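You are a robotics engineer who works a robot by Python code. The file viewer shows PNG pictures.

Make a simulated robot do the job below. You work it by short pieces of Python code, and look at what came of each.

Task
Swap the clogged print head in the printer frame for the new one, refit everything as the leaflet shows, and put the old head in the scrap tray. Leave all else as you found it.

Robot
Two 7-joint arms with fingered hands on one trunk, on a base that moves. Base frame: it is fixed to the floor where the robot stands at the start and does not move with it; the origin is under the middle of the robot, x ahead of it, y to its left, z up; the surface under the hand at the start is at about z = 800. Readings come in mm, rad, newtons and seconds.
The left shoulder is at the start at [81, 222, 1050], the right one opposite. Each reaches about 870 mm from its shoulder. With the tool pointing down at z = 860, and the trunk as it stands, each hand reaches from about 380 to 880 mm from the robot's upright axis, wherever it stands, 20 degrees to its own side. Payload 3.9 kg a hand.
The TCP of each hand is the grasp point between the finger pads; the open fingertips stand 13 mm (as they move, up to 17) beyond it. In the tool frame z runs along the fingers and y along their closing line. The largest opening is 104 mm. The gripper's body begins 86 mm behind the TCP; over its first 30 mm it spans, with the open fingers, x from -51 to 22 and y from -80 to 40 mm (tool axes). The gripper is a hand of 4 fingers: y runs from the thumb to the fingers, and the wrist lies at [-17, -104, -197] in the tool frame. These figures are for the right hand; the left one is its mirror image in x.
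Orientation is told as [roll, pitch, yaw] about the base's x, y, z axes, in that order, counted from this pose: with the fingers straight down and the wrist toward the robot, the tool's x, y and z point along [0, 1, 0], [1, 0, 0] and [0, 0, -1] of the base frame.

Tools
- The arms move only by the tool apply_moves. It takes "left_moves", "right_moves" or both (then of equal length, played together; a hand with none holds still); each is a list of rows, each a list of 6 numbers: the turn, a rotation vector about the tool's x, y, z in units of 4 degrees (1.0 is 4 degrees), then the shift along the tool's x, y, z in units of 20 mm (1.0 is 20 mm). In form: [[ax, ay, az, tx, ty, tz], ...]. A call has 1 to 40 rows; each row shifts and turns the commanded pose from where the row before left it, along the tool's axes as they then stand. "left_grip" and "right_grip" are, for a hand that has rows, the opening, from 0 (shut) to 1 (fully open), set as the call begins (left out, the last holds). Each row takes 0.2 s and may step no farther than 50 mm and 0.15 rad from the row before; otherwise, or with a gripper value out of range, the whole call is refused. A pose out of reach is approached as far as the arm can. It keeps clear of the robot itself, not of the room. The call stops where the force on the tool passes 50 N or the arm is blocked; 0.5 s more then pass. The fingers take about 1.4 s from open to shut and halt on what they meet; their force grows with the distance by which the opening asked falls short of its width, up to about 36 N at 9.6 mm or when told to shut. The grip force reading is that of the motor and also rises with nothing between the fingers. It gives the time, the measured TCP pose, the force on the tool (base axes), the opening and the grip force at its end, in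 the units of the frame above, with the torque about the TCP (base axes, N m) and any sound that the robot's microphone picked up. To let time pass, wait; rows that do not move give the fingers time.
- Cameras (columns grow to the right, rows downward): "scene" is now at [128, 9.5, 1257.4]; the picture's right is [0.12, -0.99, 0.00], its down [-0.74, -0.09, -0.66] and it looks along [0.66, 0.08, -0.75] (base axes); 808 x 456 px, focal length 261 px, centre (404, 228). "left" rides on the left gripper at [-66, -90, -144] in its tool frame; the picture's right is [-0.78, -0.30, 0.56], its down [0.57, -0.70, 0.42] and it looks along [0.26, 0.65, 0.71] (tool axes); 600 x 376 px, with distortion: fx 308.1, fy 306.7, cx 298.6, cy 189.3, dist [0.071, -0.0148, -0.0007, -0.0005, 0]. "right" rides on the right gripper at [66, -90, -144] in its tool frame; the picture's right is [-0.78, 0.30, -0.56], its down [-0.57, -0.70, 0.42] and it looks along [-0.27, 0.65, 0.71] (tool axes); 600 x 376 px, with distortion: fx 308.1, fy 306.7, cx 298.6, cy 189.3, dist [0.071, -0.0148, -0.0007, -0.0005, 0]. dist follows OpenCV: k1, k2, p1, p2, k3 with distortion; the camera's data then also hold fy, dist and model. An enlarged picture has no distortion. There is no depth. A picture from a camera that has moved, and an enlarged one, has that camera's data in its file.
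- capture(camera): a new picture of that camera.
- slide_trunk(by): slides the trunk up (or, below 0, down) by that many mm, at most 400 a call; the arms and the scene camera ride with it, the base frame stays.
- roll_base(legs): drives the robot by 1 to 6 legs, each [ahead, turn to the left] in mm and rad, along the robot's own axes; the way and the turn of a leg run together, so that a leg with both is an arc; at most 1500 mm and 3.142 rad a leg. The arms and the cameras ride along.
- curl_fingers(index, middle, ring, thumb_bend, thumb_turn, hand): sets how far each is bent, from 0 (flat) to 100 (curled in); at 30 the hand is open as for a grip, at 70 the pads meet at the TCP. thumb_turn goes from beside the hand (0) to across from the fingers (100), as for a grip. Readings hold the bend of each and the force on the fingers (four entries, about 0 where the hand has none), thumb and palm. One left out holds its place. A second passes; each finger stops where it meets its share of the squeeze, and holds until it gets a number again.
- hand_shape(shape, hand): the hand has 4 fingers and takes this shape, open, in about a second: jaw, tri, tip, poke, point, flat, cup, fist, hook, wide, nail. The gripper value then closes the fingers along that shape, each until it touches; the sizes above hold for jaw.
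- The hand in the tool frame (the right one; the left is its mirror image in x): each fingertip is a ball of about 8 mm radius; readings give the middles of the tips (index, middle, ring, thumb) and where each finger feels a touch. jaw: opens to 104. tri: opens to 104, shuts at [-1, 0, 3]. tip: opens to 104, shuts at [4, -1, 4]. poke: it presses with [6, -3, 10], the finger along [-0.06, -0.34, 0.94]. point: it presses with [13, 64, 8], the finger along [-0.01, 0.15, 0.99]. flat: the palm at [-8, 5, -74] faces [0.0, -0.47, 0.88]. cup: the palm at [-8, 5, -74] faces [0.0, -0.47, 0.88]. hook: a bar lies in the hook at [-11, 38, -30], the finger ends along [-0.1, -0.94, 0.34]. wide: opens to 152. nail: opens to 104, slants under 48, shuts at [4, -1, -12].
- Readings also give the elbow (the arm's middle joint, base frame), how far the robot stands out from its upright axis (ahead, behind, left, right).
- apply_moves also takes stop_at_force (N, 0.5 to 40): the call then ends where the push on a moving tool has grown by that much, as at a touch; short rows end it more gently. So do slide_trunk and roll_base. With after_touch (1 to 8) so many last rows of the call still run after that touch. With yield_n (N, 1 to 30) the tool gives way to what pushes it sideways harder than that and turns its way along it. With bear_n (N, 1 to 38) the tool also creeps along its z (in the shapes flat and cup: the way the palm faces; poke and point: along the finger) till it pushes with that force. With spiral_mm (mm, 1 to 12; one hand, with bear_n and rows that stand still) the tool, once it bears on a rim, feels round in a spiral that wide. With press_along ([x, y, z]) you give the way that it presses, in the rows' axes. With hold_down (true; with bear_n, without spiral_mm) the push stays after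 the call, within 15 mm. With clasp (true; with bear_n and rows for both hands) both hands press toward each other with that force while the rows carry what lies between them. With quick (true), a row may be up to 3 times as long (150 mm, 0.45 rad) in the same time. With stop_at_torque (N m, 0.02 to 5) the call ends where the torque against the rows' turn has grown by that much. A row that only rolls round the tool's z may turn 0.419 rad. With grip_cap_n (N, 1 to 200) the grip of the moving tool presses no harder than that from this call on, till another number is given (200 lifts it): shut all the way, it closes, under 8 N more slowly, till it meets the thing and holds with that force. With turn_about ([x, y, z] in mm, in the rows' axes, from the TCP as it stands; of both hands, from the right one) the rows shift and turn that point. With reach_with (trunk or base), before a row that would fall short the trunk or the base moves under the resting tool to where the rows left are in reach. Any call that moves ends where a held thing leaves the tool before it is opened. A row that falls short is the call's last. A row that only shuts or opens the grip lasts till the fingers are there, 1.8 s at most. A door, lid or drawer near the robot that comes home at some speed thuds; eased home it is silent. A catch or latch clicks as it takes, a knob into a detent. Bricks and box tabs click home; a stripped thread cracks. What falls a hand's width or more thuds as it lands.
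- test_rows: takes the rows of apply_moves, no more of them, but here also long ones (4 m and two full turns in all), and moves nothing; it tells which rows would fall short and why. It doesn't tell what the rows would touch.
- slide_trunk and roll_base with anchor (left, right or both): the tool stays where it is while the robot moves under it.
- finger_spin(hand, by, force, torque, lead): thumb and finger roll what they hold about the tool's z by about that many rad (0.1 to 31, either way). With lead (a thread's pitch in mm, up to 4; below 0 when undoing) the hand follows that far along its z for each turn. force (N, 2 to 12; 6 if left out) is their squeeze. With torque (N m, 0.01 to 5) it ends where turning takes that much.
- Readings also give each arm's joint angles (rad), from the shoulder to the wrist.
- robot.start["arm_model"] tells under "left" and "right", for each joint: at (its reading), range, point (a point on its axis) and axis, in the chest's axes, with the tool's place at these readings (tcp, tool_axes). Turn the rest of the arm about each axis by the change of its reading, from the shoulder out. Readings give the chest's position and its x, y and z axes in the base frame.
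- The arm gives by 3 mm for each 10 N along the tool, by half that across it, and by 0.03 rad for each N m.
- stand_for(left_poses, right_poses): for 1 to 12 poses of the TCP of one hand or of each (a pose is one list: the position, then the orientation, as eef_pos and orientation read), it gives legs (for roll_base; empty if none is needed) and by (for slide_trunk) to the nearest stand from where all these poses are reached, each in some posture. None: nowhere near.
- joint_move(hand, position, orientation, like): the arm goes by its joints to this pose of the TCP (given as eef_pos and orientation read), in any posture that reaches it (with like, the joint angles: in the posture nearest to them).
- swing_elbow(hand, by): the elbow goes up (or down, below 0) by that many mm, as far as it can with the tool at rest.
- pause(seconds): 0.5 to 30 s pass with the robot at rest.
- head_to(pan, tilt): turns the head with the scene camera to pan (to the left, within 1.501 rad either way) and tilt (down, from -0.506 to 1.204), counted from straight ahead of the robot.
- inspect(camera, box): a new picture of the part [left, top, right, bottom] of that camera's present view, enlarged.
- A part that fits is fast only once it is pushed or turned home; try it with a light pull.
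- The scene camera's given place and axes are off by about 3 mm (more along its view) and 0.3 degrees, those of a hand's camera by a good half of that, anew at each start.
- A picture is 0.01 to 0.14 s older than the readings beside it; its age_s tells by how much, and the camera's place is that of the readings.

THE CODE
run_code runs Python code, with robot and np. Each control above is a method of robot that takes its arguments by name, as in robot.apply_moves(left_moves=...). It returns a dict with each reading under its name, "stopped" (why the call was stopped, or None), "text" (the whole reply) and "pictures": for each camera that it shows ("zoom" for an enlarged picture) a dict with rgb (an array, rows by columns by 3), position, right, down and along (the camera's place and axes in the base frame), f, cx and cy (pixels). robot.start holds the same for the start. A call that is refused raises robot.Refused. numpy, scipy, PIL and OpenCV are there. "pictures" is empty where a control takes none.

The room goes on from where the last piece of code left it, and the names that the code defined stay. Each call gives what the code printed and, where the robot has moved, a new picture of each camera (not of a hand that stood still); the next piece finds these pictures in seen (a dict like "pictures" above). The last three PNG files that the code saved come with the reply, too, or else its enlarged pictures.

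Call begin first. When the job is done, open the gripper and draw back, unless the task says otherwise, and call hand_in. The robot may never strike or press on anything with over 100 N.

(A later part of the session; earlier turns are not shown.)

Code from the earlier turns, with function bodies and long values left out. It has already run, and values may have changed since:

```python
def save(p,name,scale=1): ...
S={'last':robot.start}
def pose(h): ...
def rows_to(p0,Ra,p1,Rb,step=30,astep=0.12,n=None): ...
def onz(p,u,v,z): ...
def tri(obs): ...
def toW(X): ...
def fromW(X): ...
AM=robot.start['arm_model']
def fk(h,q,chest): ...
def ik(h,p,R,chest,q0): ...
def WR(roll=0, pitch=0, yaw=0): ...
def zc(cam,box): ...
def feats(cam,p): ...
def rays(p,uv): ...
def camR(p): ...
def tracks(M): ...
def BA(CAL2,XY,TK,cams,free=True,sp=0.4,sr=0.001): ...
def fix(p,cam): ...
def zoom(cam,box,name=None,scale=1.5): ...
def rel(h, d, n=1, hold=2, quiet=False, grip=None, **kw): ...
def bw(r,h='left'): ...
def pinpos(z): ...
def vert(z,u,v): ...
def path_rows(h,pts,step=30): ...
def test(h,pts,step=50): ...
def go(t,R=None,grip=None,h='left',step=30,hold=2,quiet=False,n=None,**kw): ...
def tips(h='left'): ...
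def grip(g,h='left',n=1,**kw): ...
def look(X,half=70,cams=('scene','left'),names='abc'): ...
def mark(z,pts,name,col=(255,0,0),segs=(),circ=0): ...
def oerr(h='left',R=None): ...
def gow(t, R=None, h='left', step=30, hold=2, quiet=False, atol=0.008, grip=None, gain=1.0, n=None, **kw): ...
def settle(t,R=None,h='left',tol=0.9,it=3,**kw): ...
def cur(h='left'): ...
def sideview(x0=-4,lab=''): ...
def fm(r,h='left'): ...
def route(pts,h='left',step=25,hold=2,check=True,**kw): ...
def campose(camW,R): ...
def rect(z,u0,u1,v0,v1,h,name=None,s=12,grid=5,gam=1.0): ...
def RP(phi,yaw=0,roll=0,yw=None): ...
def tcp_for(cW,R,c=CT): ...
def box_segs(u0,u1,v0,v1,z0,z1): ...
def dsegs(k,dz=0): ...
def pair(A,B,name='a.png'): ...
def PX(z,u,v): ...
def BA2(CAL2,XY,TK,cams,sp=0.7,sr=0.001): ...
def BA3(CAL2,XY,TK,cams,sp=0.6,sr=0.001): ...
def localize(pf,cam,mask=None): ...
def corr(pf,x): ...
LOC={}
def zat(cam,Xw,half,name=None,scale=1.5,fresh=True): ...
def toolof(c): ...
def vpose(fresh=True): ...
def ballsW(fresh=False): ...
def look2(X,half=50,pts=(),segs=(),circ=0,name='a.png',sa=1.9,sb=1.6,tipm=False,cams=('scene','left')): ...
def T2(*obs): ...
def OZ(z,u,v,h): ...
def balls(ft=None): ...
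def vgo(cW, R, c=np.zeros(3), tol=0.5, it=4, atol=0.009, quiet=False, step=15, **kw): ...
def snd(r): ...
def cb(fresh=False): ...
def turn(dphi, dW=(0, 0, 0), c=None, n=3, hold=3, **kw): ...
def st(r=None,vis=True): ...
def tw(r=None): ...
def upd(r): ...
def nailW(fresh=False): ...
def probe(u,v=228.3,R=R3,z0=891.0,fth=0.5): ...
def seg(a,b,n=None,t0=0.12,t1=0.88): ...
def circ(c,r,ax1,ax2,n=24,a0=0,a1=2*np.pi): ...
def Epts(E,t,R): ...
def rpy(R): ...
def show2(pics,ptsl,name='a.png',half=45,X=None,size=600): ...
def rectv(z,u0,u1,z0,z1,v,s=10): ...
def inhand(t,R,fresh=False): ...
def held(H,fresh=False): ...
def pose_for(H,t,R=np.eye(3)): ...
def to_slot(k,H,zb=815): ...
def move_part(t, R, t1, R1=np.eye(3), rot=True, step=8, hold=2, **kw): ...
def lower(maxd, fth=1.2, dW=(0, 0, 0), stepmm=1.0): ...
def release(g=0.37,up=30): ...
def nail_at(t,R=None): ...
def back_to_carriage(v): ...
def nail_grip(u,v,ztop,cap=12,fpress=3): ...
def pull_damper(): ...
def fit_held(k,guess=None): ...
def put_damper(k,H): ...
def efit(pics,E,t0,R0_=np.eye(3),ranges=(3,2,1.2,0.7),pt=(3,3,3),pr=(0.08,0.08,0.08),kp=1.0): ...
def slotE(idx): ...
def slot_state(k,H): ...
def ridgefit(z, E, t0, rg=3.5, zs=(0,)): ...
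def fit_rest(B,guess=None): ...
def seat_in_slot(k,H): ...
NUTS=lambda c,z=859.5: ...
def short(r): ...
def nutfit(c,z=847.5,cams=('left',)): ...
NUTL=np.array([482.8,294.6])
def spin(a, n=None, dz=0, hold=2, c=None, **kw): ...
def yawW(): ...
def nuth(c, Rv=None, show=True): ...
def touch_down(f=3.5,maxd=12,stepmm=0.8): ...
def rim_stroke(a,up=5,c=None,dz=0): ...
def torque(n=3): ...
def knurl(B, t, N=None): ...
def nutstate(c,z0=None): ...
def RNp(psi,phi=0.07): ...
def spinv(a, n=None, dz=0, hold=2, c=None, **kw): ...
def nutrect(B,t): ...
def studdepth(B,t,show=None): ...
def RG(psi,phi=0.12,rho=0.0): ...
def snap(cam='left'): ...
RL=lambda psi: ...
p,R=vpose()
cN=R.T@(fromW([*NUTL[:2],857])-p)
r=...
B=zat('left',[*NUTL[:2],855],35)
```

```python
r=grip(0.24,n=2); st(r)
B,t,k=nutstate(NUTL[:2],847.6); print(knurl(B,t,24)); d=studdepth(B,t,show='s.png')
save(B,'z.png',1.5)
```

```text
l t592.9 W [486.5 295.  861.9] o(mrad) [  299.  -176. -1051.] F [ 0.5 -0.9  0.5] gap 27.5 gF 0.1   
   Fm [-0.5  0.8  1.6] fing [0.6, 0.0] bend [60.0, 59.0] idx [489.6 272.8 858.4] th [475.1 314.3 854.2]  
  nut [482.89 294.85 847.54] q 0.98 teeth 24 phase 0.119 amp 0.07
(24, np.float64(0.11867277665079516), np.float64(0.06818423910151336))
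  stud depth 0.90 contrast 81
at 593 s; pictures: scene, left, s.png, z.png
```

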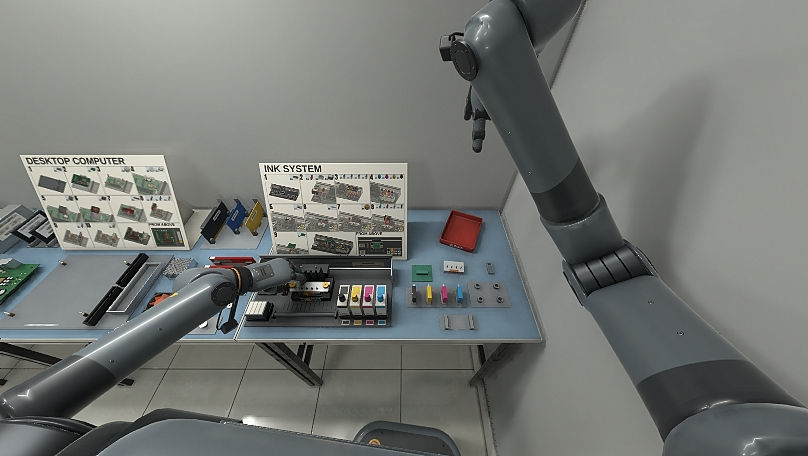

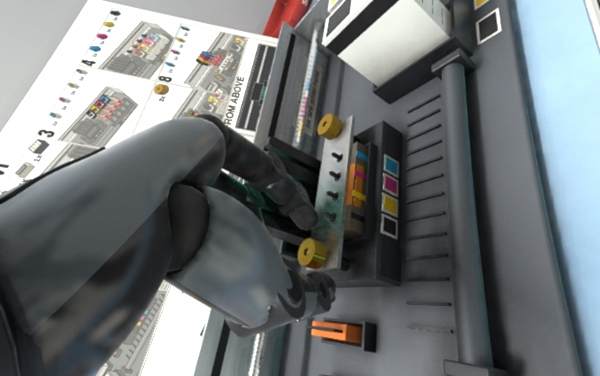

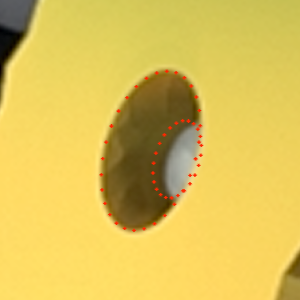

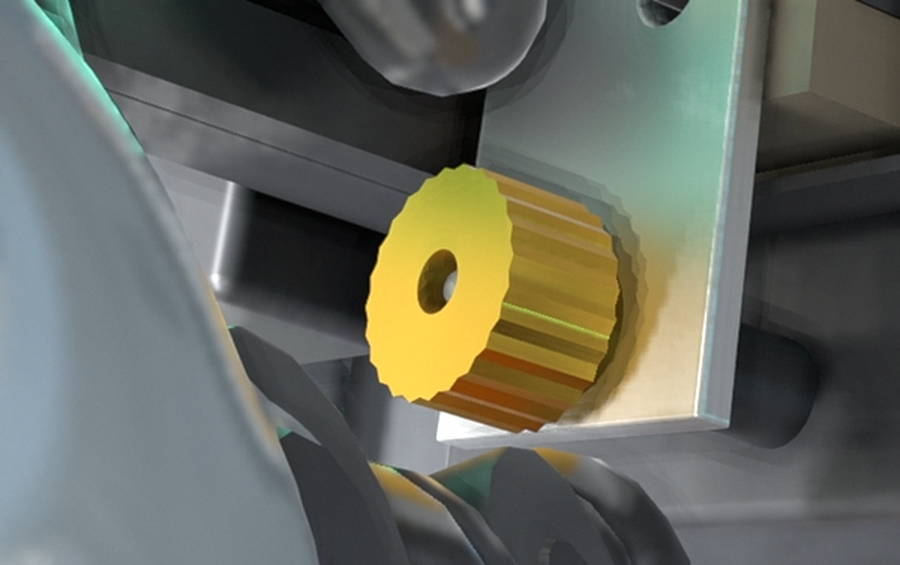

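```python
NC=np.array([482.85,294.7])
def goyaw(psi,hold=1,dz=0,c=None):
    a=psi-yawW(); a=(a+np.pi)%(2*np.pi)-np.pi
    return spinv(a,c=cN if c is None else c,hold=hold,dz=dz)
def stroke(ctr,p0,p1,z,cap=20,op=0.2,meas=True,z0=None,dz=0,Rf=None):
    Rf=Rf or RL
    goyaw(p0,dz=0.6); vgo([*ctr,z],Rf(p0),c=cN,it=2,tol=0.6,quiet=True,stop_at_force=8)
    f0=fm(S['last'])
    r=upd(robot.apply_moves(left_moves=[[0]*6]*3,left_grip=0.0,grip_cap_n=cap)); g0=r['left_finger_gap']; f1=fm(r)
    if not(8<g0<15): print('odd gap',g0); st(); return False
    r=spinv(p1-p0,c=cN,hold=3,dz=dz); T=(toW(r['left_wrist_torque'])-np.cross(toW(pose('left')[1]@cN)/1000,fm(r)))[2]
    print('stroke F0',f0.round(1),'gap',g0,'F1',f1.round(1),'-> gap',r['left_finger_gap'],'F',fm(r).round(1),'T %.3f'%T,'fing',[r['left_finger forces'][k] for k in (0,4)],r['stopped'] or '',snd(r) or '')
    ok=(not r['stopped']) and np.linalg.norm(fm(r))<10
    r=upd(robot.apply_moves(left_moves=[[0]*6]*3,left_grip=op))
    return ok
for i in range(4):
    ok=stroke(NC,-2.05,-1.05,857)
    B,t,k=nutstate(NC,847.8); d=studdepth(B,t,show='s.png')
    if not ok: break
save(B,'z.png',1.5)
```

```text
odd gap 6.7
   Fm [-1.6 -0.5  0.6] fing [23.2, 18.0] bend [68.0, 65.0] idx [472.9 287.4 857.8] th [491.9 305.  858.3]  
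  nut [482.99 294.74 847.22] q 0.71 teeth 24 phase 0.195 amp 0.04
  stud depth 0.90 contrast 76
at 599 s; pictures: scene, left, s.png, z.png
```

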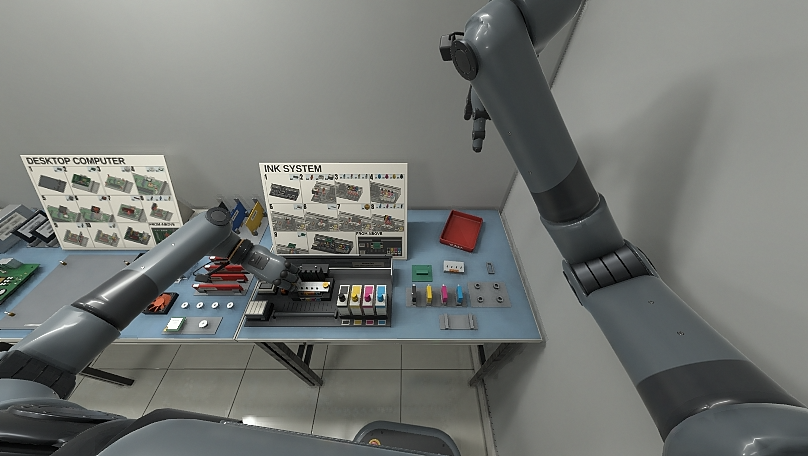

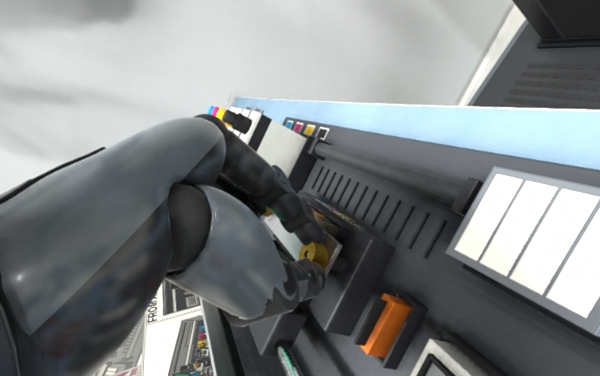

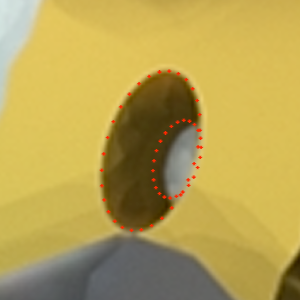

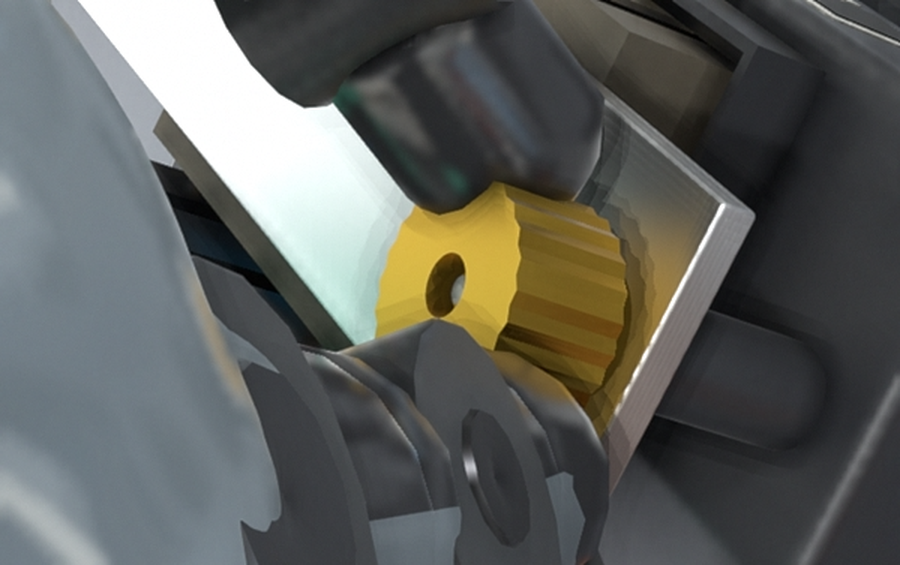

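```python
def stroke(ctr,p0,p1,z,cap=20,op=0.2,dz=0,Rf=None,closed=False):
    Rf=Rf or RL; f0=np.zeros(3)
    if not closed:
        goyaw(p0,dz=0.6); vgo([*ctr,z],Rf(p0),c=cN,it=2,tol=0.6,quiet=True,stop_at_force=8)
        f0=fm(S['last'])
    r=upd(robot.apply_moves(left_moves=[[0]*6]*3,left_grip=0.0,grip_cap_n=cap)); g0=r['left_finger_gap']; f1=fm(r)
    if not(3<g0<16) or min(r['left_finger forces'][0],r['left_finger forces'][4])<cap*0.4: print('odd grip',g0); st(); return False
    r=spinv(p1-p0,c=cN,hold=3,dz=dz); T=(toW(r['left_wrist_torque'])-np.cross(toW(pose('left')[1]@cN)/1000,fm(r)))[2]
    print('stroke F0',f0.round(1),'gap',g0,'F1',f1.round(1),'-> gap',r['left_finger_gap'],'F',fm(r).round(1),'T %.3f'%T,'fing',[r['left_finger forces'][k] for k in (0,4)],r['stopped'] or '',snd(r) or '')
    ok=(not r['stopped']) and np.linalg.norm(fm(r))<10
    r=upd(robot.apply_moves(left_moves=[[0]*6]*3,left_grip=op))
    return ok
import time; t0=time.time()
for i in range(5):
    ok=stroke(NC,-2.05,-1.05,857,closed=(i==0))
    B,t,k=nutstate(NC,847.8); d=studdepth(B,t,show='s.png')
    if not ok: break
save(B,'z.png',1.5); print(time.time()-t0)
```

```text
stroke F0 [0. 0. 0.] gap 6.8 F1 [-3.  -0.7  0.9] -> gap 6.7 F [-0.8 -2.1  0.3] T -0.022 fing [21.7, 19.2]  
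  nut [483.02 295.27 848.12] q 0.96 teeth 24 phase 0.143 amp 0.07
  stud depth 1.42 contrast 30
stroke F0 [0.1 0.1 0. ] gap 11.3 F1 [-0.7 -0.6  0.7] -> gap 11.4 F [ 1.2 -0.9  0.3] T -0.012 fing [8.7, 7.6]  
  nut [483.06 295.45 848.5 ] q 0.98 teeth 24 phase 0.163 amp 0.07
  stud depth 1.50 contrast 14
stroke F0 [ 0.2 -0.  -0.3] gap 8.5 F1 [-1.1 -0.1  0.1] -> gap 8.2 F [-0.4 -0.6  0.4] T -0.050 fing [9.4, 9.5]  
  nut [483.07 295.41 848.44] q 0.98 teeth 24 phase 0.143 amp 0.07
  stud depth 1.58 contrast 4
stroke F0 [0.  0.2 0. ] gap 8.0 F1 [-1.2 -0.4  1. ] -> gap 8.9 F [1.5 1.1 1.2] T 0.020 fing [12.6, 12.2]  
  nut [482.88 294.73 848.14] q 1.00 teeth 24 phase 0.142 amp 0.07
  stud depth 1.98 contrast 2
stroke F0 [-0.2  0.1  0.3] gap 7.0 F1 [-1.8 -1.2  2.2] -> gap 6.7 F [-1.  -1.1  3.4] T -0.040 fing [24.3, 20.6]  
  nut [483.05 295.29 848.2 ] q 0.98 teeth 24 phase 0.106 amp 0.07
  stud depth 2.06 contrast 2
82.91155529022217
at 643 s; pictures: scene, left, s.png, z.png
```

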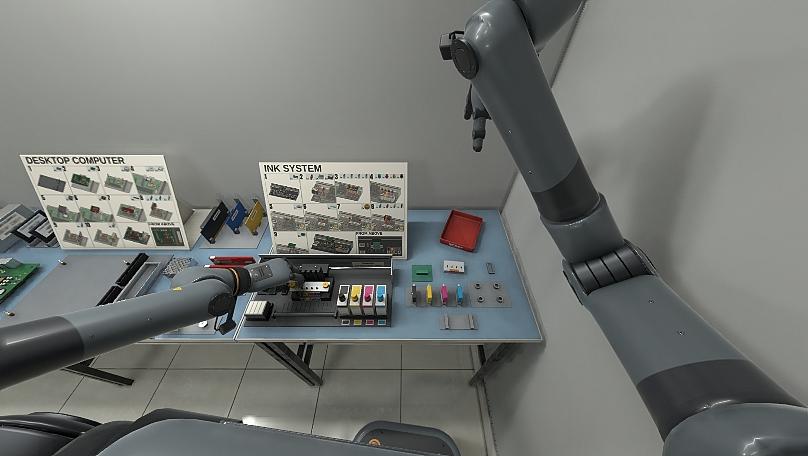

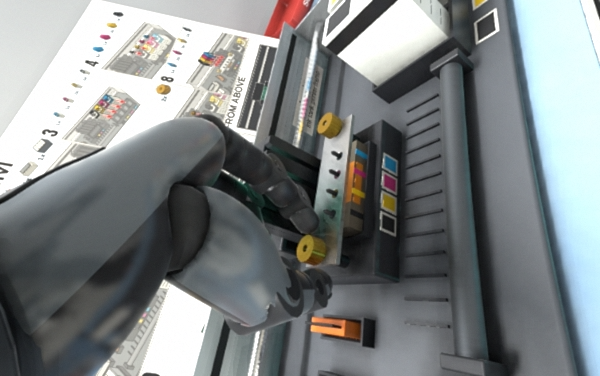

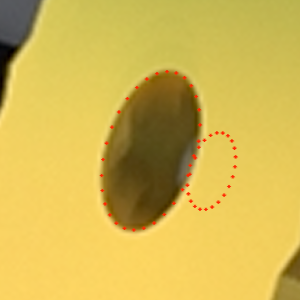

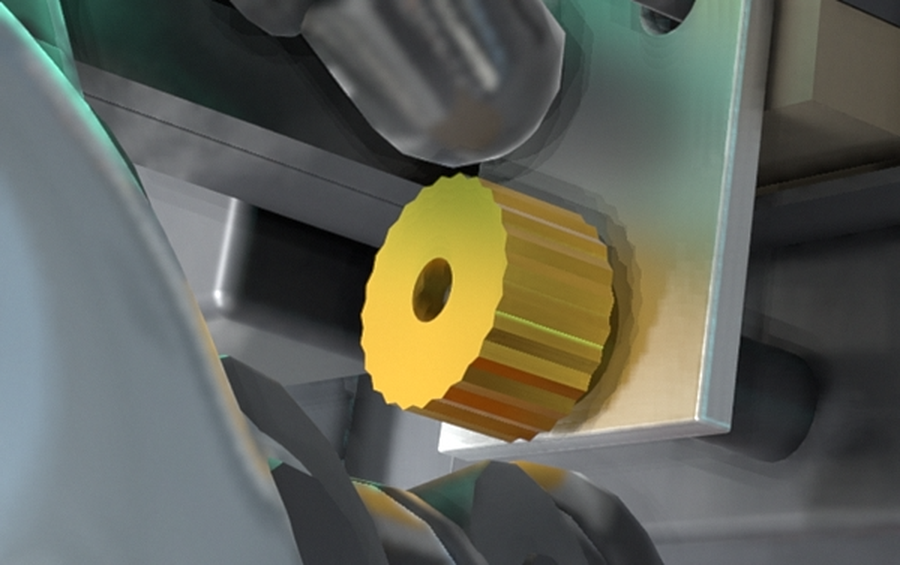

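```python
PITCH=0.7
def arc_rows(cW,psi0,psi1,Rf,c,off,z0,z1,p=None,R=None,step=0.135):
    # rows from the measured pose through poses that keep tool point c on the vertical through cW
    if p is None: p,R=pose('left')
    n=max(1,int(np.ceil(abs(psi1-psi0)/step))); rows=[]
    for i in range(1,n+1):
        Ri=Rf(psi0+(psi1-psi0)*i/n); pi=fromW([cW[0],cW[1],z0+(z1-z0)*i/n])-off-Ri@c
        rows+=rows_to(p,R,pi,Ri,n=1); p,R=pi,Ri
    return rows
NS=dict(h=0.75,turned=6.0,off=np.zeros(3))
def fast(ctr,p0,p1,n,cap=10,op=0.19,zb=857,Rf=None,vis=4,pull=0.0):
    Rf=Rf or RL; sg=np.sign(p1-p0)
    for i in range(n):
        z=zb+NS['h']
        r=upd(robot.apply_moves(left_moves=arc_rows(ctr,yawW(),p0,Rf,cN,NS['off'],z+0.6,z+0.2)+[[0]*6]*2))
        if r['stopped']: print('STOP',r['stopped']); return False
        if i%vis==0:
            vgo([*ctr,z],Rf(p0),c=cN,it=1,tol=0.6,quiet=True,stop_at_force=8)
            pv,Rv=vpose(False); p,R=pose('left'); o=(pv+Rv@cN)-(p+R@cN)
            if np.linalg.norm(o-NS['off'])<3 or not NS['off'].any(): NS['off']=o
        f0=fm(S['last'])
        if np.linalg.norm(f0)>6: print('force',f0); return False
        r=upd(robot.apply_moves(left_moves=[[0]*6]*2,left_grip=0.0,grip_cap_n=cap)); g0=r['left_finger_gap']
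        if not(3<g0<17) or min(r['left_finger forces'][0],r['left_finger forces'][4])<2: print('odd grip',g0); st(); return False
        dh=(p1-p0)*PITCH/2/np.pi
        r=spinv(p1-p0,c=cN,hold=3,dz=dh+pull); T=(toW(r['left_wrist_torque'])-np.cross(toW(pose('left')[1]@cN)/1000,fm(r)))[2]
        NS['h']+=dh; NS['turned']+=p1-p0
        print('%5.1f h%.2f F0'%(NS['turned'],NS['h']),f0.round(1),'gap',g0,r['left_finger_gap'],'F',fm(r).round(1),'T %.3f'%T,'fing',[r['left_finger forces'][k] for k in (0,4)],r['stopped'] or '',snd(r) or '')
        if r['stopped'] or np.linalg.norm(fm(r))>10 or snd(r): return False
        r=upd(robot.apply_moves(left_moves=[[0]*6]*1,left_grip=op))
    return True
t0=time.time(); ok=fast(NC,-2.05,-1.05,8); print(time.time()-t0,toW(NS['off']))
B,t,k=nutstate(NC,847.6+NS['h']); save(B,'z.png',1.5)
```

```text
  7.0 h0.86 F0 [ 0.1 -0.   0.1] gap 12.1 11.6 F [-0.9 -1.1  0.3] T -0.021 fing [4.4, 3.9]  
  8.0 h0.97 F0 [-0.1  0.1  0.2] gap 10.6 9.6 F [-0.4 -0.9  0.3] T -0.001 fing [9.5, 9.2]  
  9.0 h1.08 F0 [-0.2  0.5  0. ] gap 13.0 9.8 F [-0.9 -0.4  0.8] T -0.029 fing [9.3, 9.1]  
 10.0 h1.20 F0 [-0.1  0.2  0.1] gap 10.3 8.7 F [-0.8  0.3  0.2] T 0.001 fing [9.4, 9.6]  
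 11.0 h1.31 F0 [-0.2  0.4  0.8] gap 9.6 7.1 F [-1.9  1.   2.6] T -0.037 fing [13.8, 10.8]  
 12.0 h1.42 F0 [-0.3  0.4 -0.2] gap 10.4 9.5 F [-0.5  2.  -0.1] T 0.003 fing [8.7, 10.5]  
 13.0 h1.53 F0 [-0.1 -0.2  0. ] gap 10.5 10.1 F [-1.  -0.5  0.3] T -0.030 fing [10.6, 10.3]  
 14.0 h1.64 F0 [-0.1  0.3 -0.3] gap 10.0 10.0 F [-0.6 -0.4 -0.2] T -0.030 fing [9.9, 9.4]  
76.00330662727356 [-0.61 -0.29 -0.27]
  nut [483.02 295.28 848.91] q 0.98 teeth 24 phase 0.075 amp 0.07
at 708 s; pictures: scene, left, z.png
```

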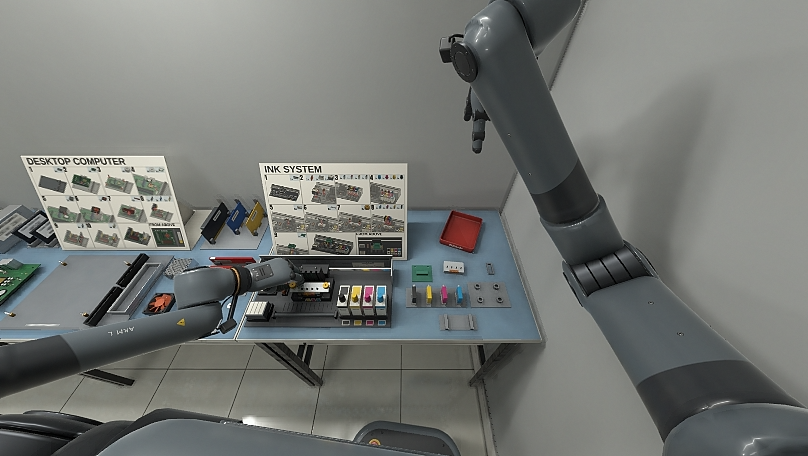

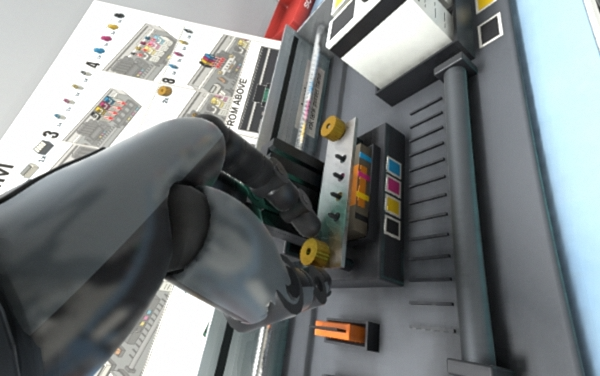

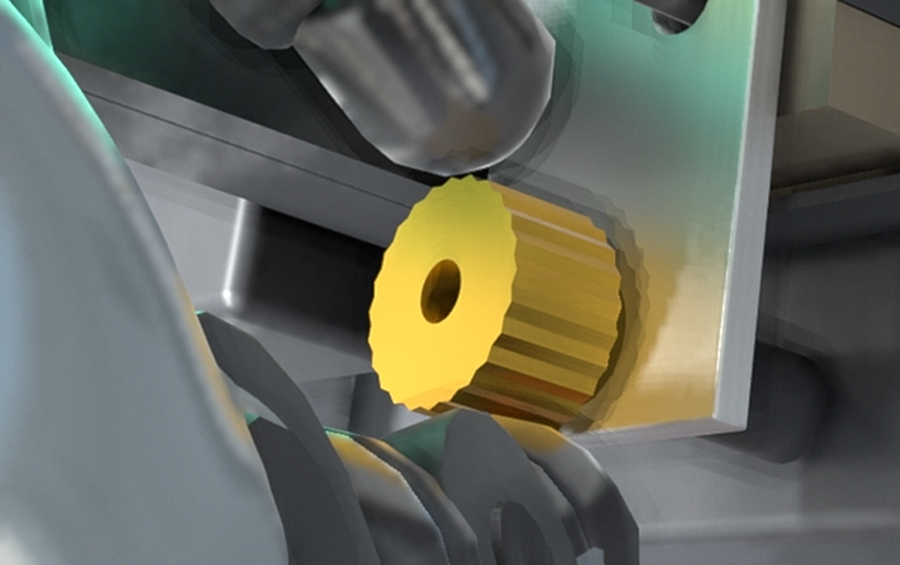

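```python
r=S['last']; print(r['left_elbow'],r['left_joint angles'],r['chest position'])
t0=time.time(); ok=fast(NC,-2.05,-1.05,8,pull=0.8); print(time.time()-t0,toW(NS['off']))
r=S['last']; print(r['left_elbow'],r['left_joint angles'],r['chest position'])
B,t,k=nutstate(NC,847.6+NS['h']); save(B,'z.png',1.5)
```

```text
[68.4, 511.1, 1251.5] [-0.18, 1.524, -0.705, 1.95, 0.323, 0.103, 0.332] [1.2, -0.6, 1285.6]
 15.0 h1.75 F0 [ 0.3 -0.3  0.3] gap 9.5 8.1 F [-0.1 -1.6  0.1] T 0.008 fing [6.3, 4.6]  
 16.0 h1.86 F0 [0.  0.1 0.2] gap 10.9 12.6 F [-1.1 -1.   0.2] T -0.070 fing [9.8, 8.3]  
 17.0 h1.98 F0 [-0.4 -0.1 -0.4] gap 11.8 10.0 F [-0.1 -0.5  0.4] T 0.009 fing [10.3, 8.9]  
 18.0 h2.09 F0 [-0.  -0.2  0.3] gap 5.9 4.1 F [-0.8 -0.7  0.6] T 0.010 fing [13.8, 11.0]  
 19.0 h2.20 F0 [ 0.  0. -0.] gap 10.8 10.3 F [0.3 1.  0.5] T -0.019 fing [8.8, 9.5]  
 20.0 h2.31 F0 [-0.3 -0.1  0.5] gap 9.7 8.8 F [-1.4 -2.   1.8] T -0.011 fing [12.8, 9.8]  
 21.0 h2.42 F0 [-0.1  0.1 -0.1] gap 14.6 14.3 F [-1.4 -0.3 -0.5] T -0.009 fing [8.5, 8.4]  
 22.0 h2.53 F0 [-0.4  0.6 -0.2] gap 11.1 11.7 F [ 1.3 -1.6  0.1] T -0.054 fing [10.1, 7.8]  
78.73263192176819 [-0.95 -0.16  1.5 ]
[108.2, 511.4, 1298.4] [0.183, 1.639, -0.901, 2.025, 2.381, -0.037, -1.522] [0.1, 0.3, 1297.3]
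  nut [482.97 295.05 849.79] q 0.98 teeth 24 phase 0.135 amp 0.07
at 772 s; pictures: scene, z.png
```

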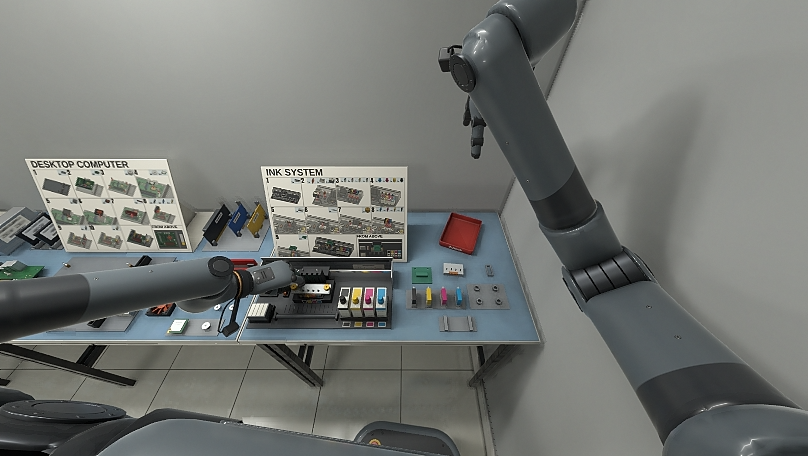

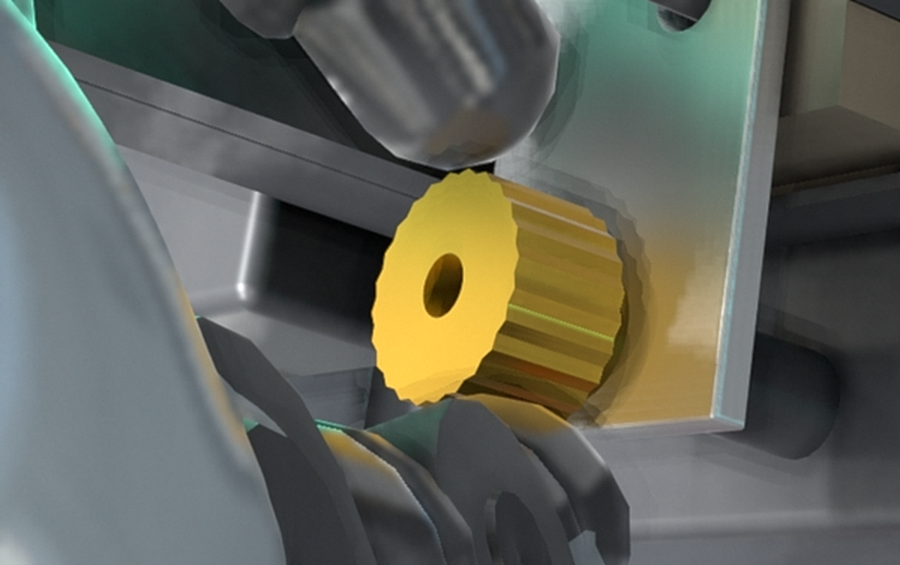

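```python
print(S['last']['right_elbow'])
r=grip(0.0,n=3,grip_cap_n=10); st(r)
for i in range(3):
    r=rel('left',[0,0,1.0],hold=3,quiet=True); print(cur().round(1),fm(r).round(1),r['left_finger_gap'],r['stopped'],snd(r))
    if fm(r)[2]<-3: break
B,t,k=nutstate(NC); save(B,'z.png',1.5); st(); tw()
```

```text
[346.3, -256.5, 1179.0]
l t773.8 W [483.3 295.6 865.5] o(mrad) [  302.  -186. -1048.] F [-0.4  0.5 -0.1] gap 10.6 gF 9.4   
   Fm [-0.5 -0.1  0.2] fing [9.2, 9.0] bend [68.0, 66.0] idx [485.  282.  861.5] th [479.3 308.1 859.8]  
[483.3 295.7 865.7] [-0.4 -0.5  0.1] 10.6 None []
[483.7 295.9 866.3] [-1.  -0.7 -1.9] 10.6 None []
[484.8 295.2 867.8] [-1.  -1.1 -3. ] 10.6 None []
  nut [482.94 295.12 849.68] q 0.73 teeth 22 phase 0.115 amp 0.05
   Fm [-1.  -1.1 -3. ] fing [9.5, 8.8] bend [68.0, 66.0] idx [485.7 282.4 862.6] th [479.6 307.8 861.7]  
     touch [(0, array([483.6, 288.1, 863.8]), 'ang -29', 'side 5.7'), (3, array([480.2, 302.1, 861.8]), 'ang -13', 'side -5.7')]
at 777 s; pictures: scene, left, z.png
```

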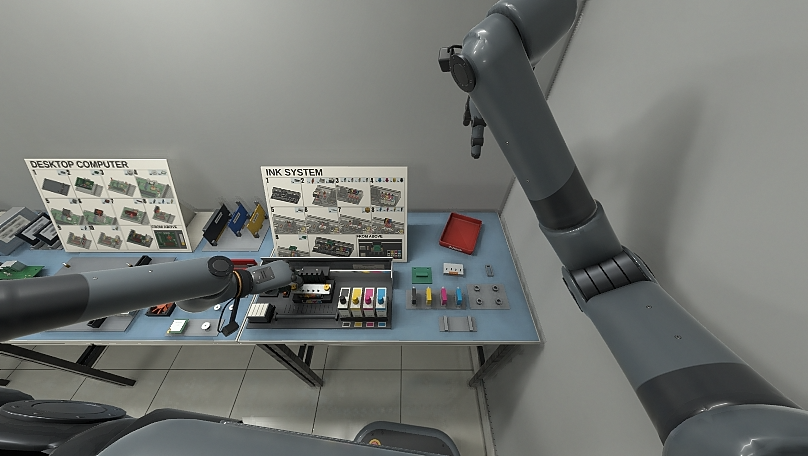

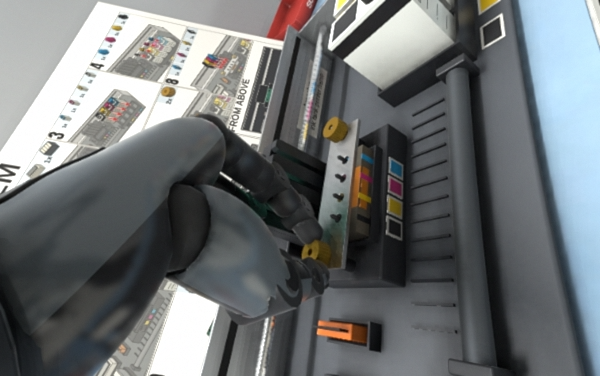

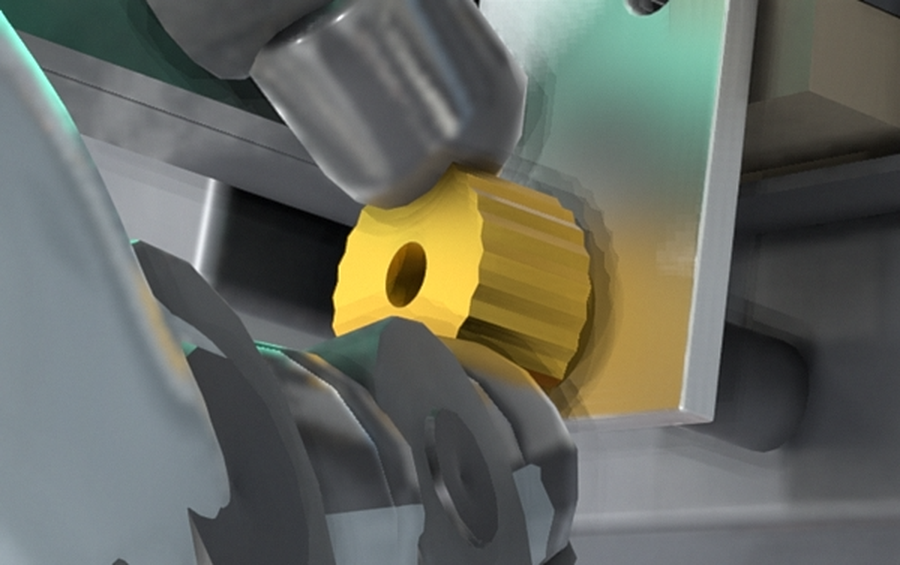

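```python
rel('left',[0,0,-2],hold=1,quiet=True); grip(0.22,n=2)
rel('left',[0,0,24],n=3,hold=2); p0=cur()
r=upd(robot.swing_elbow(hand='left',by=-200)); bw(r); print(cur()-p0,r['left_elbow'],r['left_joint angles'],r['chest position'],r['right_elbow'])
NS['h']=2.15
print([ (j['range']) for j in robot.start['arm_model']['left']['joints']] if 'joints' in robot.start['arm_model']['left'] else robot.start['arm_model']['left'].keys())
```

```text
l t778.6 W [485.  295.3 867.6] o(mrad) [  303.  -186. -1048.] F [-0.2  0.1  0.4] gap 22.3 gF 0.1   
l t779.7 W [484.6 295.6 889.8] o(mrad) [  302.  -186. -1048.] F [ 0.3  0.1 -1.3] gap 22.4 gF 0.1   
l t780.2 W [484.5 295.7 889.7] o(mrad) [  303.  -186. -1048.] F [0.2 0.2 0.8] gap 22.4 gF 0.1   
[-0.09  0.11 -0.1 ] [103.2, 509.9, 1321.1] [0.201, 1.742, -0.88, 2.103, 2.409, -0.037, -1.471] [-0.5, 0.7, 1288.9] [349.4, -255.2, 1178.9]
dict_keys(['at', 'range', 'point', 'axis', 'slides', 'tcp', 'tool_axes'])
at 780 s; pictures: scene, left
```

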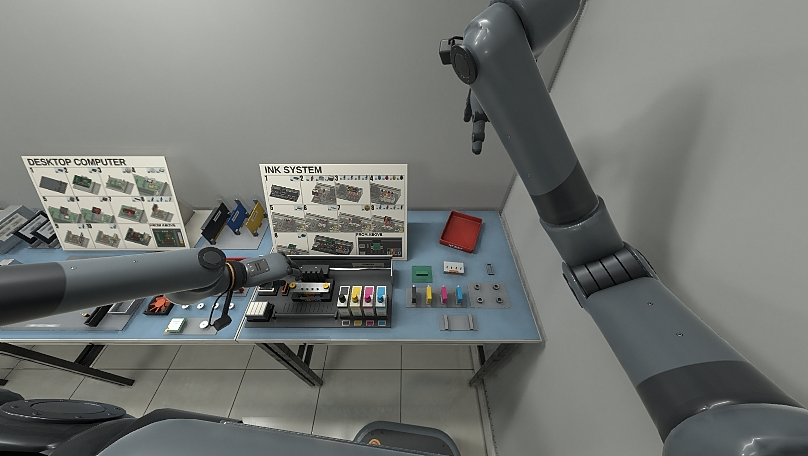

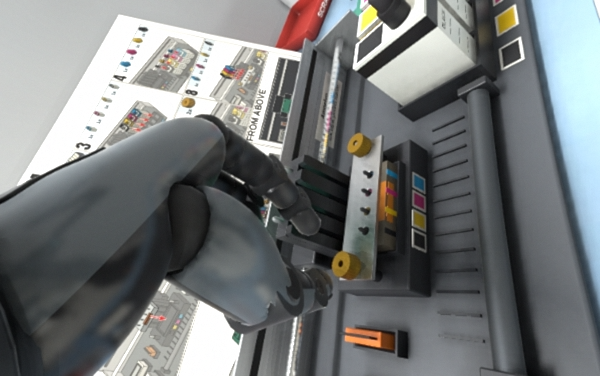

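```python
print(S['last']['text'][:400]); print(np.array(AM['left']['range']).round(2).tolist())
goyaw(-2.05,hold=2); r=S['last']; print(r['left_elbow'],r['left_joint angles']); p0=cur()
r=upd(robot.swing_elbow(hand='left',by=-200)); print(r['text'][:200]); bw(r); print(cur()-p0,r['left_elbow'],r['left_joint angles'],r['chest position'],r['right_elbow'])
```

```text
time_s: 780.2
left_eef_pos: [446.0, 351.1, 889.7]
left_orientation: [0.303, -0.186, -0.929]
left_force: [0.2, 0.2, 0.8]
left_wrist_torque: [-0.02, -0.01, 0.01]
left_finger_gap: 22.4
left_gripper_force: 0.1
left_shape: tip
left_bend: [62.0, 93.0, 95.0, 62.0, 100.0]
left_finger forces: [0.0, 0.1, 0.1, 0.0, 0.0, 0.1]
left_fingertips: [[-8.1, 17.9, 3.7], [11.0, -3.2, -46.2], [30.2, -7.4, -54.1], [0.0,
[[-1.15, 2.97], [-0.4, 2.57], [-2.57, 2.57], [0.03, 2.51], [-2.86, 2.86], [-2.01, 2.01], [-3.0, 3.0]]
[136.3, 493.2, 1214.8] [0.239, 1.325, -0.543, 1.592, 2.243, -1.253, -2.084]
time_s: 784.3
left_eef_pos: [446.5, 349.1, 889.8]
left_orientation: [0.302, -0.185, -1.93]
left_force: [-0.3, -0.7, -0.2]
left_wrist_torque: [0.01, -0.05, 0.03]
left_finger_gap: 22.4
left_gripper_forc
l t784.3 W [484.8 293.6 889.8] o(mrad) [  302.  -185. -2049.] F [-0.4 -0.7 -0.2] gap 22.4 gF 0.0   
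[ 0.68 -0.18 -1.6 ] [127.4, 360.2, 1038.9] [0.103, 0.461, 0.33, 1.618, 1.344, -1.977, -1.923] [-0.1, -1.3, 1289.2] [349.7, -254.0, 1178.9]
at 784 s; pictures: scene, left
```

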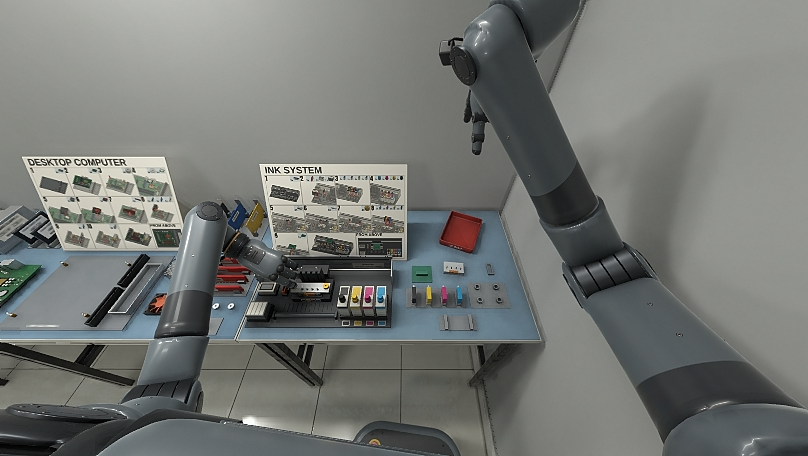

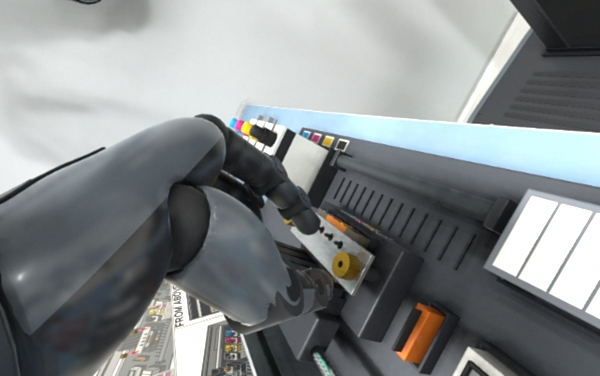

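```python
def fast(ctr,p0,p1,n,cap=10,op=0.19,zb=856,Rf=None,vis=4,pull=0.0,emax=1150,eto=1075,eff=0.88,pullmin=None):
    Rf=Rf or RL; sg=np.sign(p1-p0)
    for i in range(n):
        z=zb+NS['h']; sw=False
        r=upd(robot.apply_moves(left_moves=arc_rows(ctr,yawW()+2*np.pi*np.round((p1-yawW())/2/np.pi),p0,Rf,cN,NS['off'],z+0.6,z+0.2)+[[0]*6]*2))
        if r['stopped']: print('STOP',r['stopped']); return False
        if emax and r['left_elbow'][2]>emax:
            rel('left',[0,0,2],hold=0,quiet=True); upd(robot.swing_elbow(hand='left',by=eto-r['left_elbow'][2])); sw=True
        if i%vis==0 or sw:
            vgo([*ctr,z],Rf(p0),c=cN,it=2 if sw else 1,tol=0.6,quiet=True,stop_at_force=8)
            pv,Rv=vpose(False); p,R=pose('left'); o=(pv+Rv@cN)-(p+R@cN)
            if np.linalg.norm(o-NS['off'])<3 or not NS['off'].any(): NS['off']=o
        f0=fm(S['last'])
        if np.linalg.norm(f0)>6: print('force',f0); return False
        r=upd(robot.apply_moves(left_moves=[[0]*6]*2,left_grip=0.0,grip_cap_n=cap)); g0=r['left_finger_gap']
        if not(3<g0<17) or min(r['left_finger forces'][0],r['left_finger forces'][4])<2: print('odd grip',g0); st(); return False
        dh=(p1-p0)*PITCH/2/np.pi*eff
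        r=spinv(p1-p0,c=cN,hold=3,dz=dh+pull); T=(toW(r['left_wrist_torque'])-np.cross(toW(pose('left')[1]@cN)/1000,fm(r)))[2]
        NS['h']+=dh; NS['turned']+=p1-p0
        print('%5.1f h%.2f F0'%(NS['turned'],NS['h']),f0.round(1),'gap',g0,r['left_finger_gap'],'F',fm(r).round(1),'T %.3f'%T,'fing',[r['left_finger forces'][k] for k in (0,4)],'sw' if sw else '',r['stopped'] or '',snd(r) or '')
        if r['stopped'] or np.linalg.norm(fm(r))>10 or snd(r): return False
        if pullmin is not None and fm(r)[2]>-pullmin: print('no resistance to the pull'); return 'free?'
        r=upd(robot.apply_moves(left_moves=[[0]*6]*1,left_grip=op))
    return True
vgo([*NC,868],RL(-2.05),c=cN,it=2); vgo([*NC,858.5],RL(-2.05),c=cN,it=2,stop_at_force=5)
t0=time.time(); ok=fast(NC,-2.05,-1.05,10); print(time.time()-t0,toW(NS['off']))
r=S['last']; print(r['left_elbow'],r['left_joint angles'],r['chest position'])
B,t,k=nutstate(NC,847.6+NS['h']); save(B,'z.png',1.5)
```

```text
vgo it 2 err [-1.   -1.68  1.86] ang [ 1. -4.  1.] n -64 F [ 0.5 -1.   0.9]
vgo it 2 err [ 0.06  0.56 -0.29] ang [ 3. -3.  1.] n -61 F [0.1 0.4 1. ]
 23.0 h2.25 F0 [-0.1  0.3 -0.3] gap 9.8 9.1 F [-0.2 -0.4  1. ] T -0.010 fing [5.9, 4.3]   
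 24.0 h2.35 F0 [ 0.1 -0.   0. ] gap 9.5 9.9 F [-1.1  0.9  1.9] T 0.012 fing [11.0, 10.5]   
 25.0 h2.44 F0 [-0.1 -0.1 -0.2] gap 10.5 10.9 F [0.8 1.2 0.3] T -0.049 fing [8.7, 9.7]   
 26.0 h2.54 F0 [-0.5  0.2  0.4] gap 12.6 12.0 F [-3.  -0.3  0. ] T -0.007 fing [9.0, 8.6]   
 27.0 h2.64 F0 [-0.1  0.2  0.9] gap 12.2 12.7 F [-0.1 -0.3  1.8] T -0.000 fing [7.5, 6.2]   
 28.0 h2.74 F0 [-0.1  0.1 -0.1] gap 11.8 10.0 F [-0.9  1.7  0.5] T -0.007 fing [8.0, 9.8]   
 29.0 h2.84 F0 [-0.2  0.3 -0. ] gap 9.7 10.0 F [-1.4  0.4  0.1] T -0.018 fing [9.9, 10.4]   
 30.0 h2.93 F0 [-0.   0.1 -0.1] gap 11.3 11.2 F [ 1.3  1.3 -0.3] T -0.040 fing [8.5, 9.3]   
 31.0 h3.03 F0 [ 0.1 -0.  -0.2] gap 10.2 10.5 F [0.9 1.6 0.1] T -0.009 fing [7.8, 9.7]   
 32.0 h3.13 F0 [-0.   0.2 -0.3] gap 13.7 12.8 F [0.5 0.7 0.2] T 0.010 fing [8.3, 9.0]   
89.65893697738647 [-0.51  1.16 -0.39]
[-13.9, 373.5, 1052.4] [-0.384, 0.529, 0.15, 2.053, 1.112, -0.99, -1.133] [-1.0, -0.5, 1288.5]
  nut [482.95 295.06 850.7 ] q 0.98 teeth 24 phase 0.224 amp 0.06
at 866 s; pictures: scene, left, z.png
```

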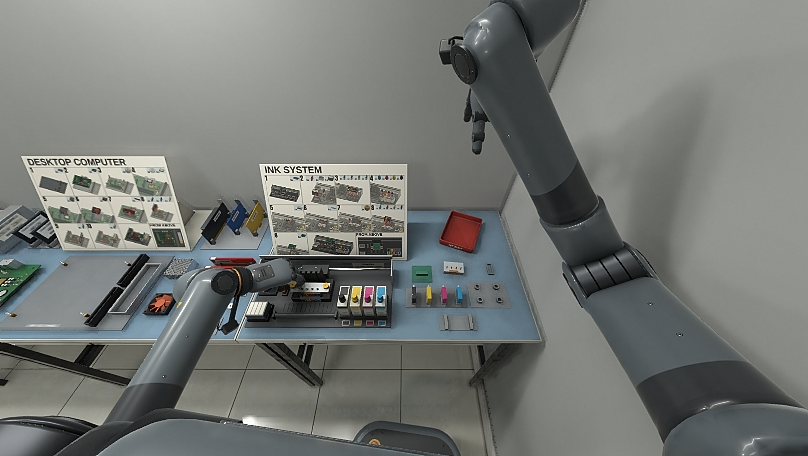

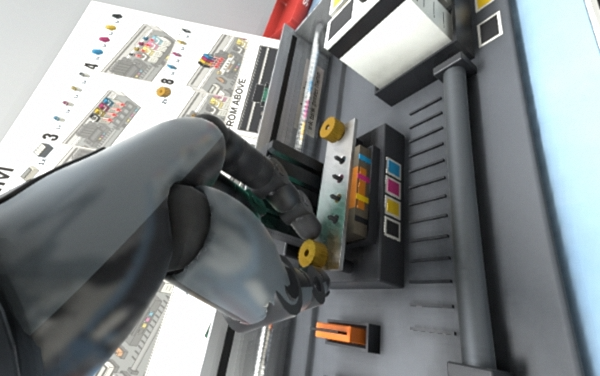

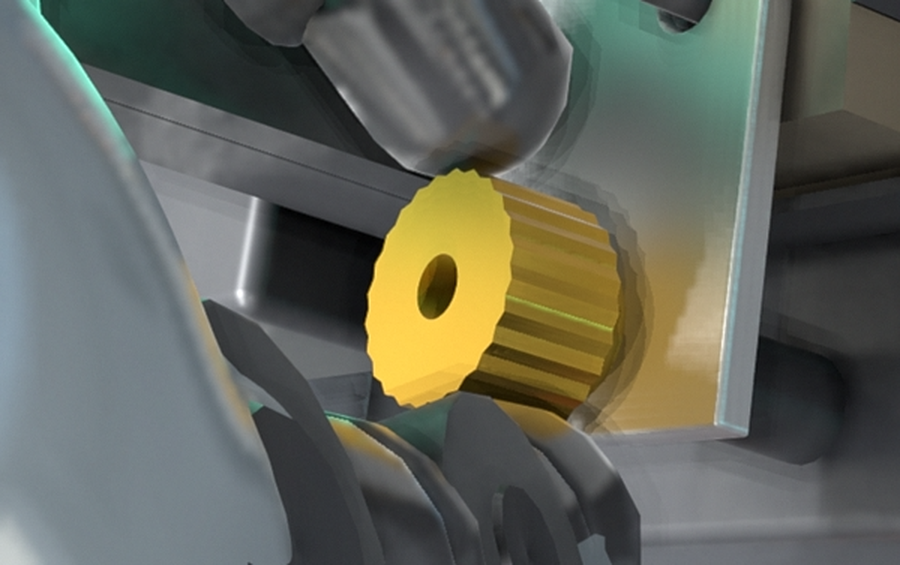

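```python
def pulltest(ctr,up=4,cap=10):
    r=upd(robot.apply_moves(left_moves=[[0]*6]*3,left_grip=0.0,grip_cap_n=cap)); z0=cur()[2]; fs=[]
    for i in range(up):
        r=rel('left',[0,0,1.0],hold=3,quiet=True); fs.append(round(float(fm(r)[2]),1))
        if fm(r)[2]<-2.2: break
    dz=cur()[2]-z0; print('  pull',fs,'dz %.1f'%dz,'gap',r['left_finger_gap'],r['stopped'] or '')
    if fs[-1]<-2.2:
        rel('left',[0,0,-dz],hold=1,quiet=True); upd(robot.apply_moves(left_moves=[[0]*6]*1,left_grip=0.2)); return False
    return True
for j in range(2):
    ok=fast(NC,-2.05,-1.05,10,vis=5)
    B,t,k=nutstate(NC,847.6+NS['h'])
    if ok is not True or pulltest(NC): break
B=zat('left',[*NC,858],30); save(B,'z.png',1.5)
```

```text
33.0 h3.23 F0 [ 0.  -0.1  0.3] gap 8.4 8.3 F [-1.1 -2.1  0.2] T -0.012 fing [11.5, 8.9]   
 34.0 h3.33 F0 [-0.3  0.  -0.2] gap 12.0 10.8 F [-0.8  2.1  0.3] T -0.016 fing [7.7, 9.7]   
 35.0 h3.42 F0 [-0.4 -0.1  0.2] gap 10.9 10.1 F [-0.2  1.  -0.1] T -0.008 fing [9.1, 10.0]   
 36.0 h3.52 F0 [-0.1  0.2 -0.3] gap 10.5 9.2 F [0.  1.9 0.1] T 0.003 fing [8.6, 10.8]   
 37.0 h3.62 F0 [ 0.   0.2 -0.4] gap 9.6 11.5 F [1.4 2.5 0.1] T 0.002 fing [8.5, 10.8]   
 38.0 h3.72 F0 [-0.   0.2 -0.1] gap 8.7 10.9 F [-0.8 -2.  -0.1] T 0.018 fing [9.7, 7.9]   
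 39.0 h3.82 F0 [-0.2 -0.1  0.1] gap 10.1 12.1 F [-0.  -0.2  0.6] T -0.010 fing [4.2, 3.9]   
 40.0 h3.91 F0 [-0.3  0.1  0.2] gap 10.6 10.4 F [-0.4 -0.1  0.3] T 0.030 fing [4.0, 3.9]   
 41.0 h4.01 F0 [-0.4  0.3 -0.1] gap 7.4 7.1 F [-3.4 -2.4 -0.1] T -0.010 fing [12.2, 10.6]   
 42.0 h4.11 F0 [-0.1  0.   0.1] gap 10.4 9.8 F [4.3 0.6 0.3] T -0.064 fing [7.5, 9.6]   
  nut [483.01 295.25 850.5 ] q 0.98 teeth 24 phase 0.042 amp 0.07
  pull [1.5, 0.1, -0.3, 2.9] dz 5.1 gap 9.1
at 952 s; pictures: scene, left, z.png
```

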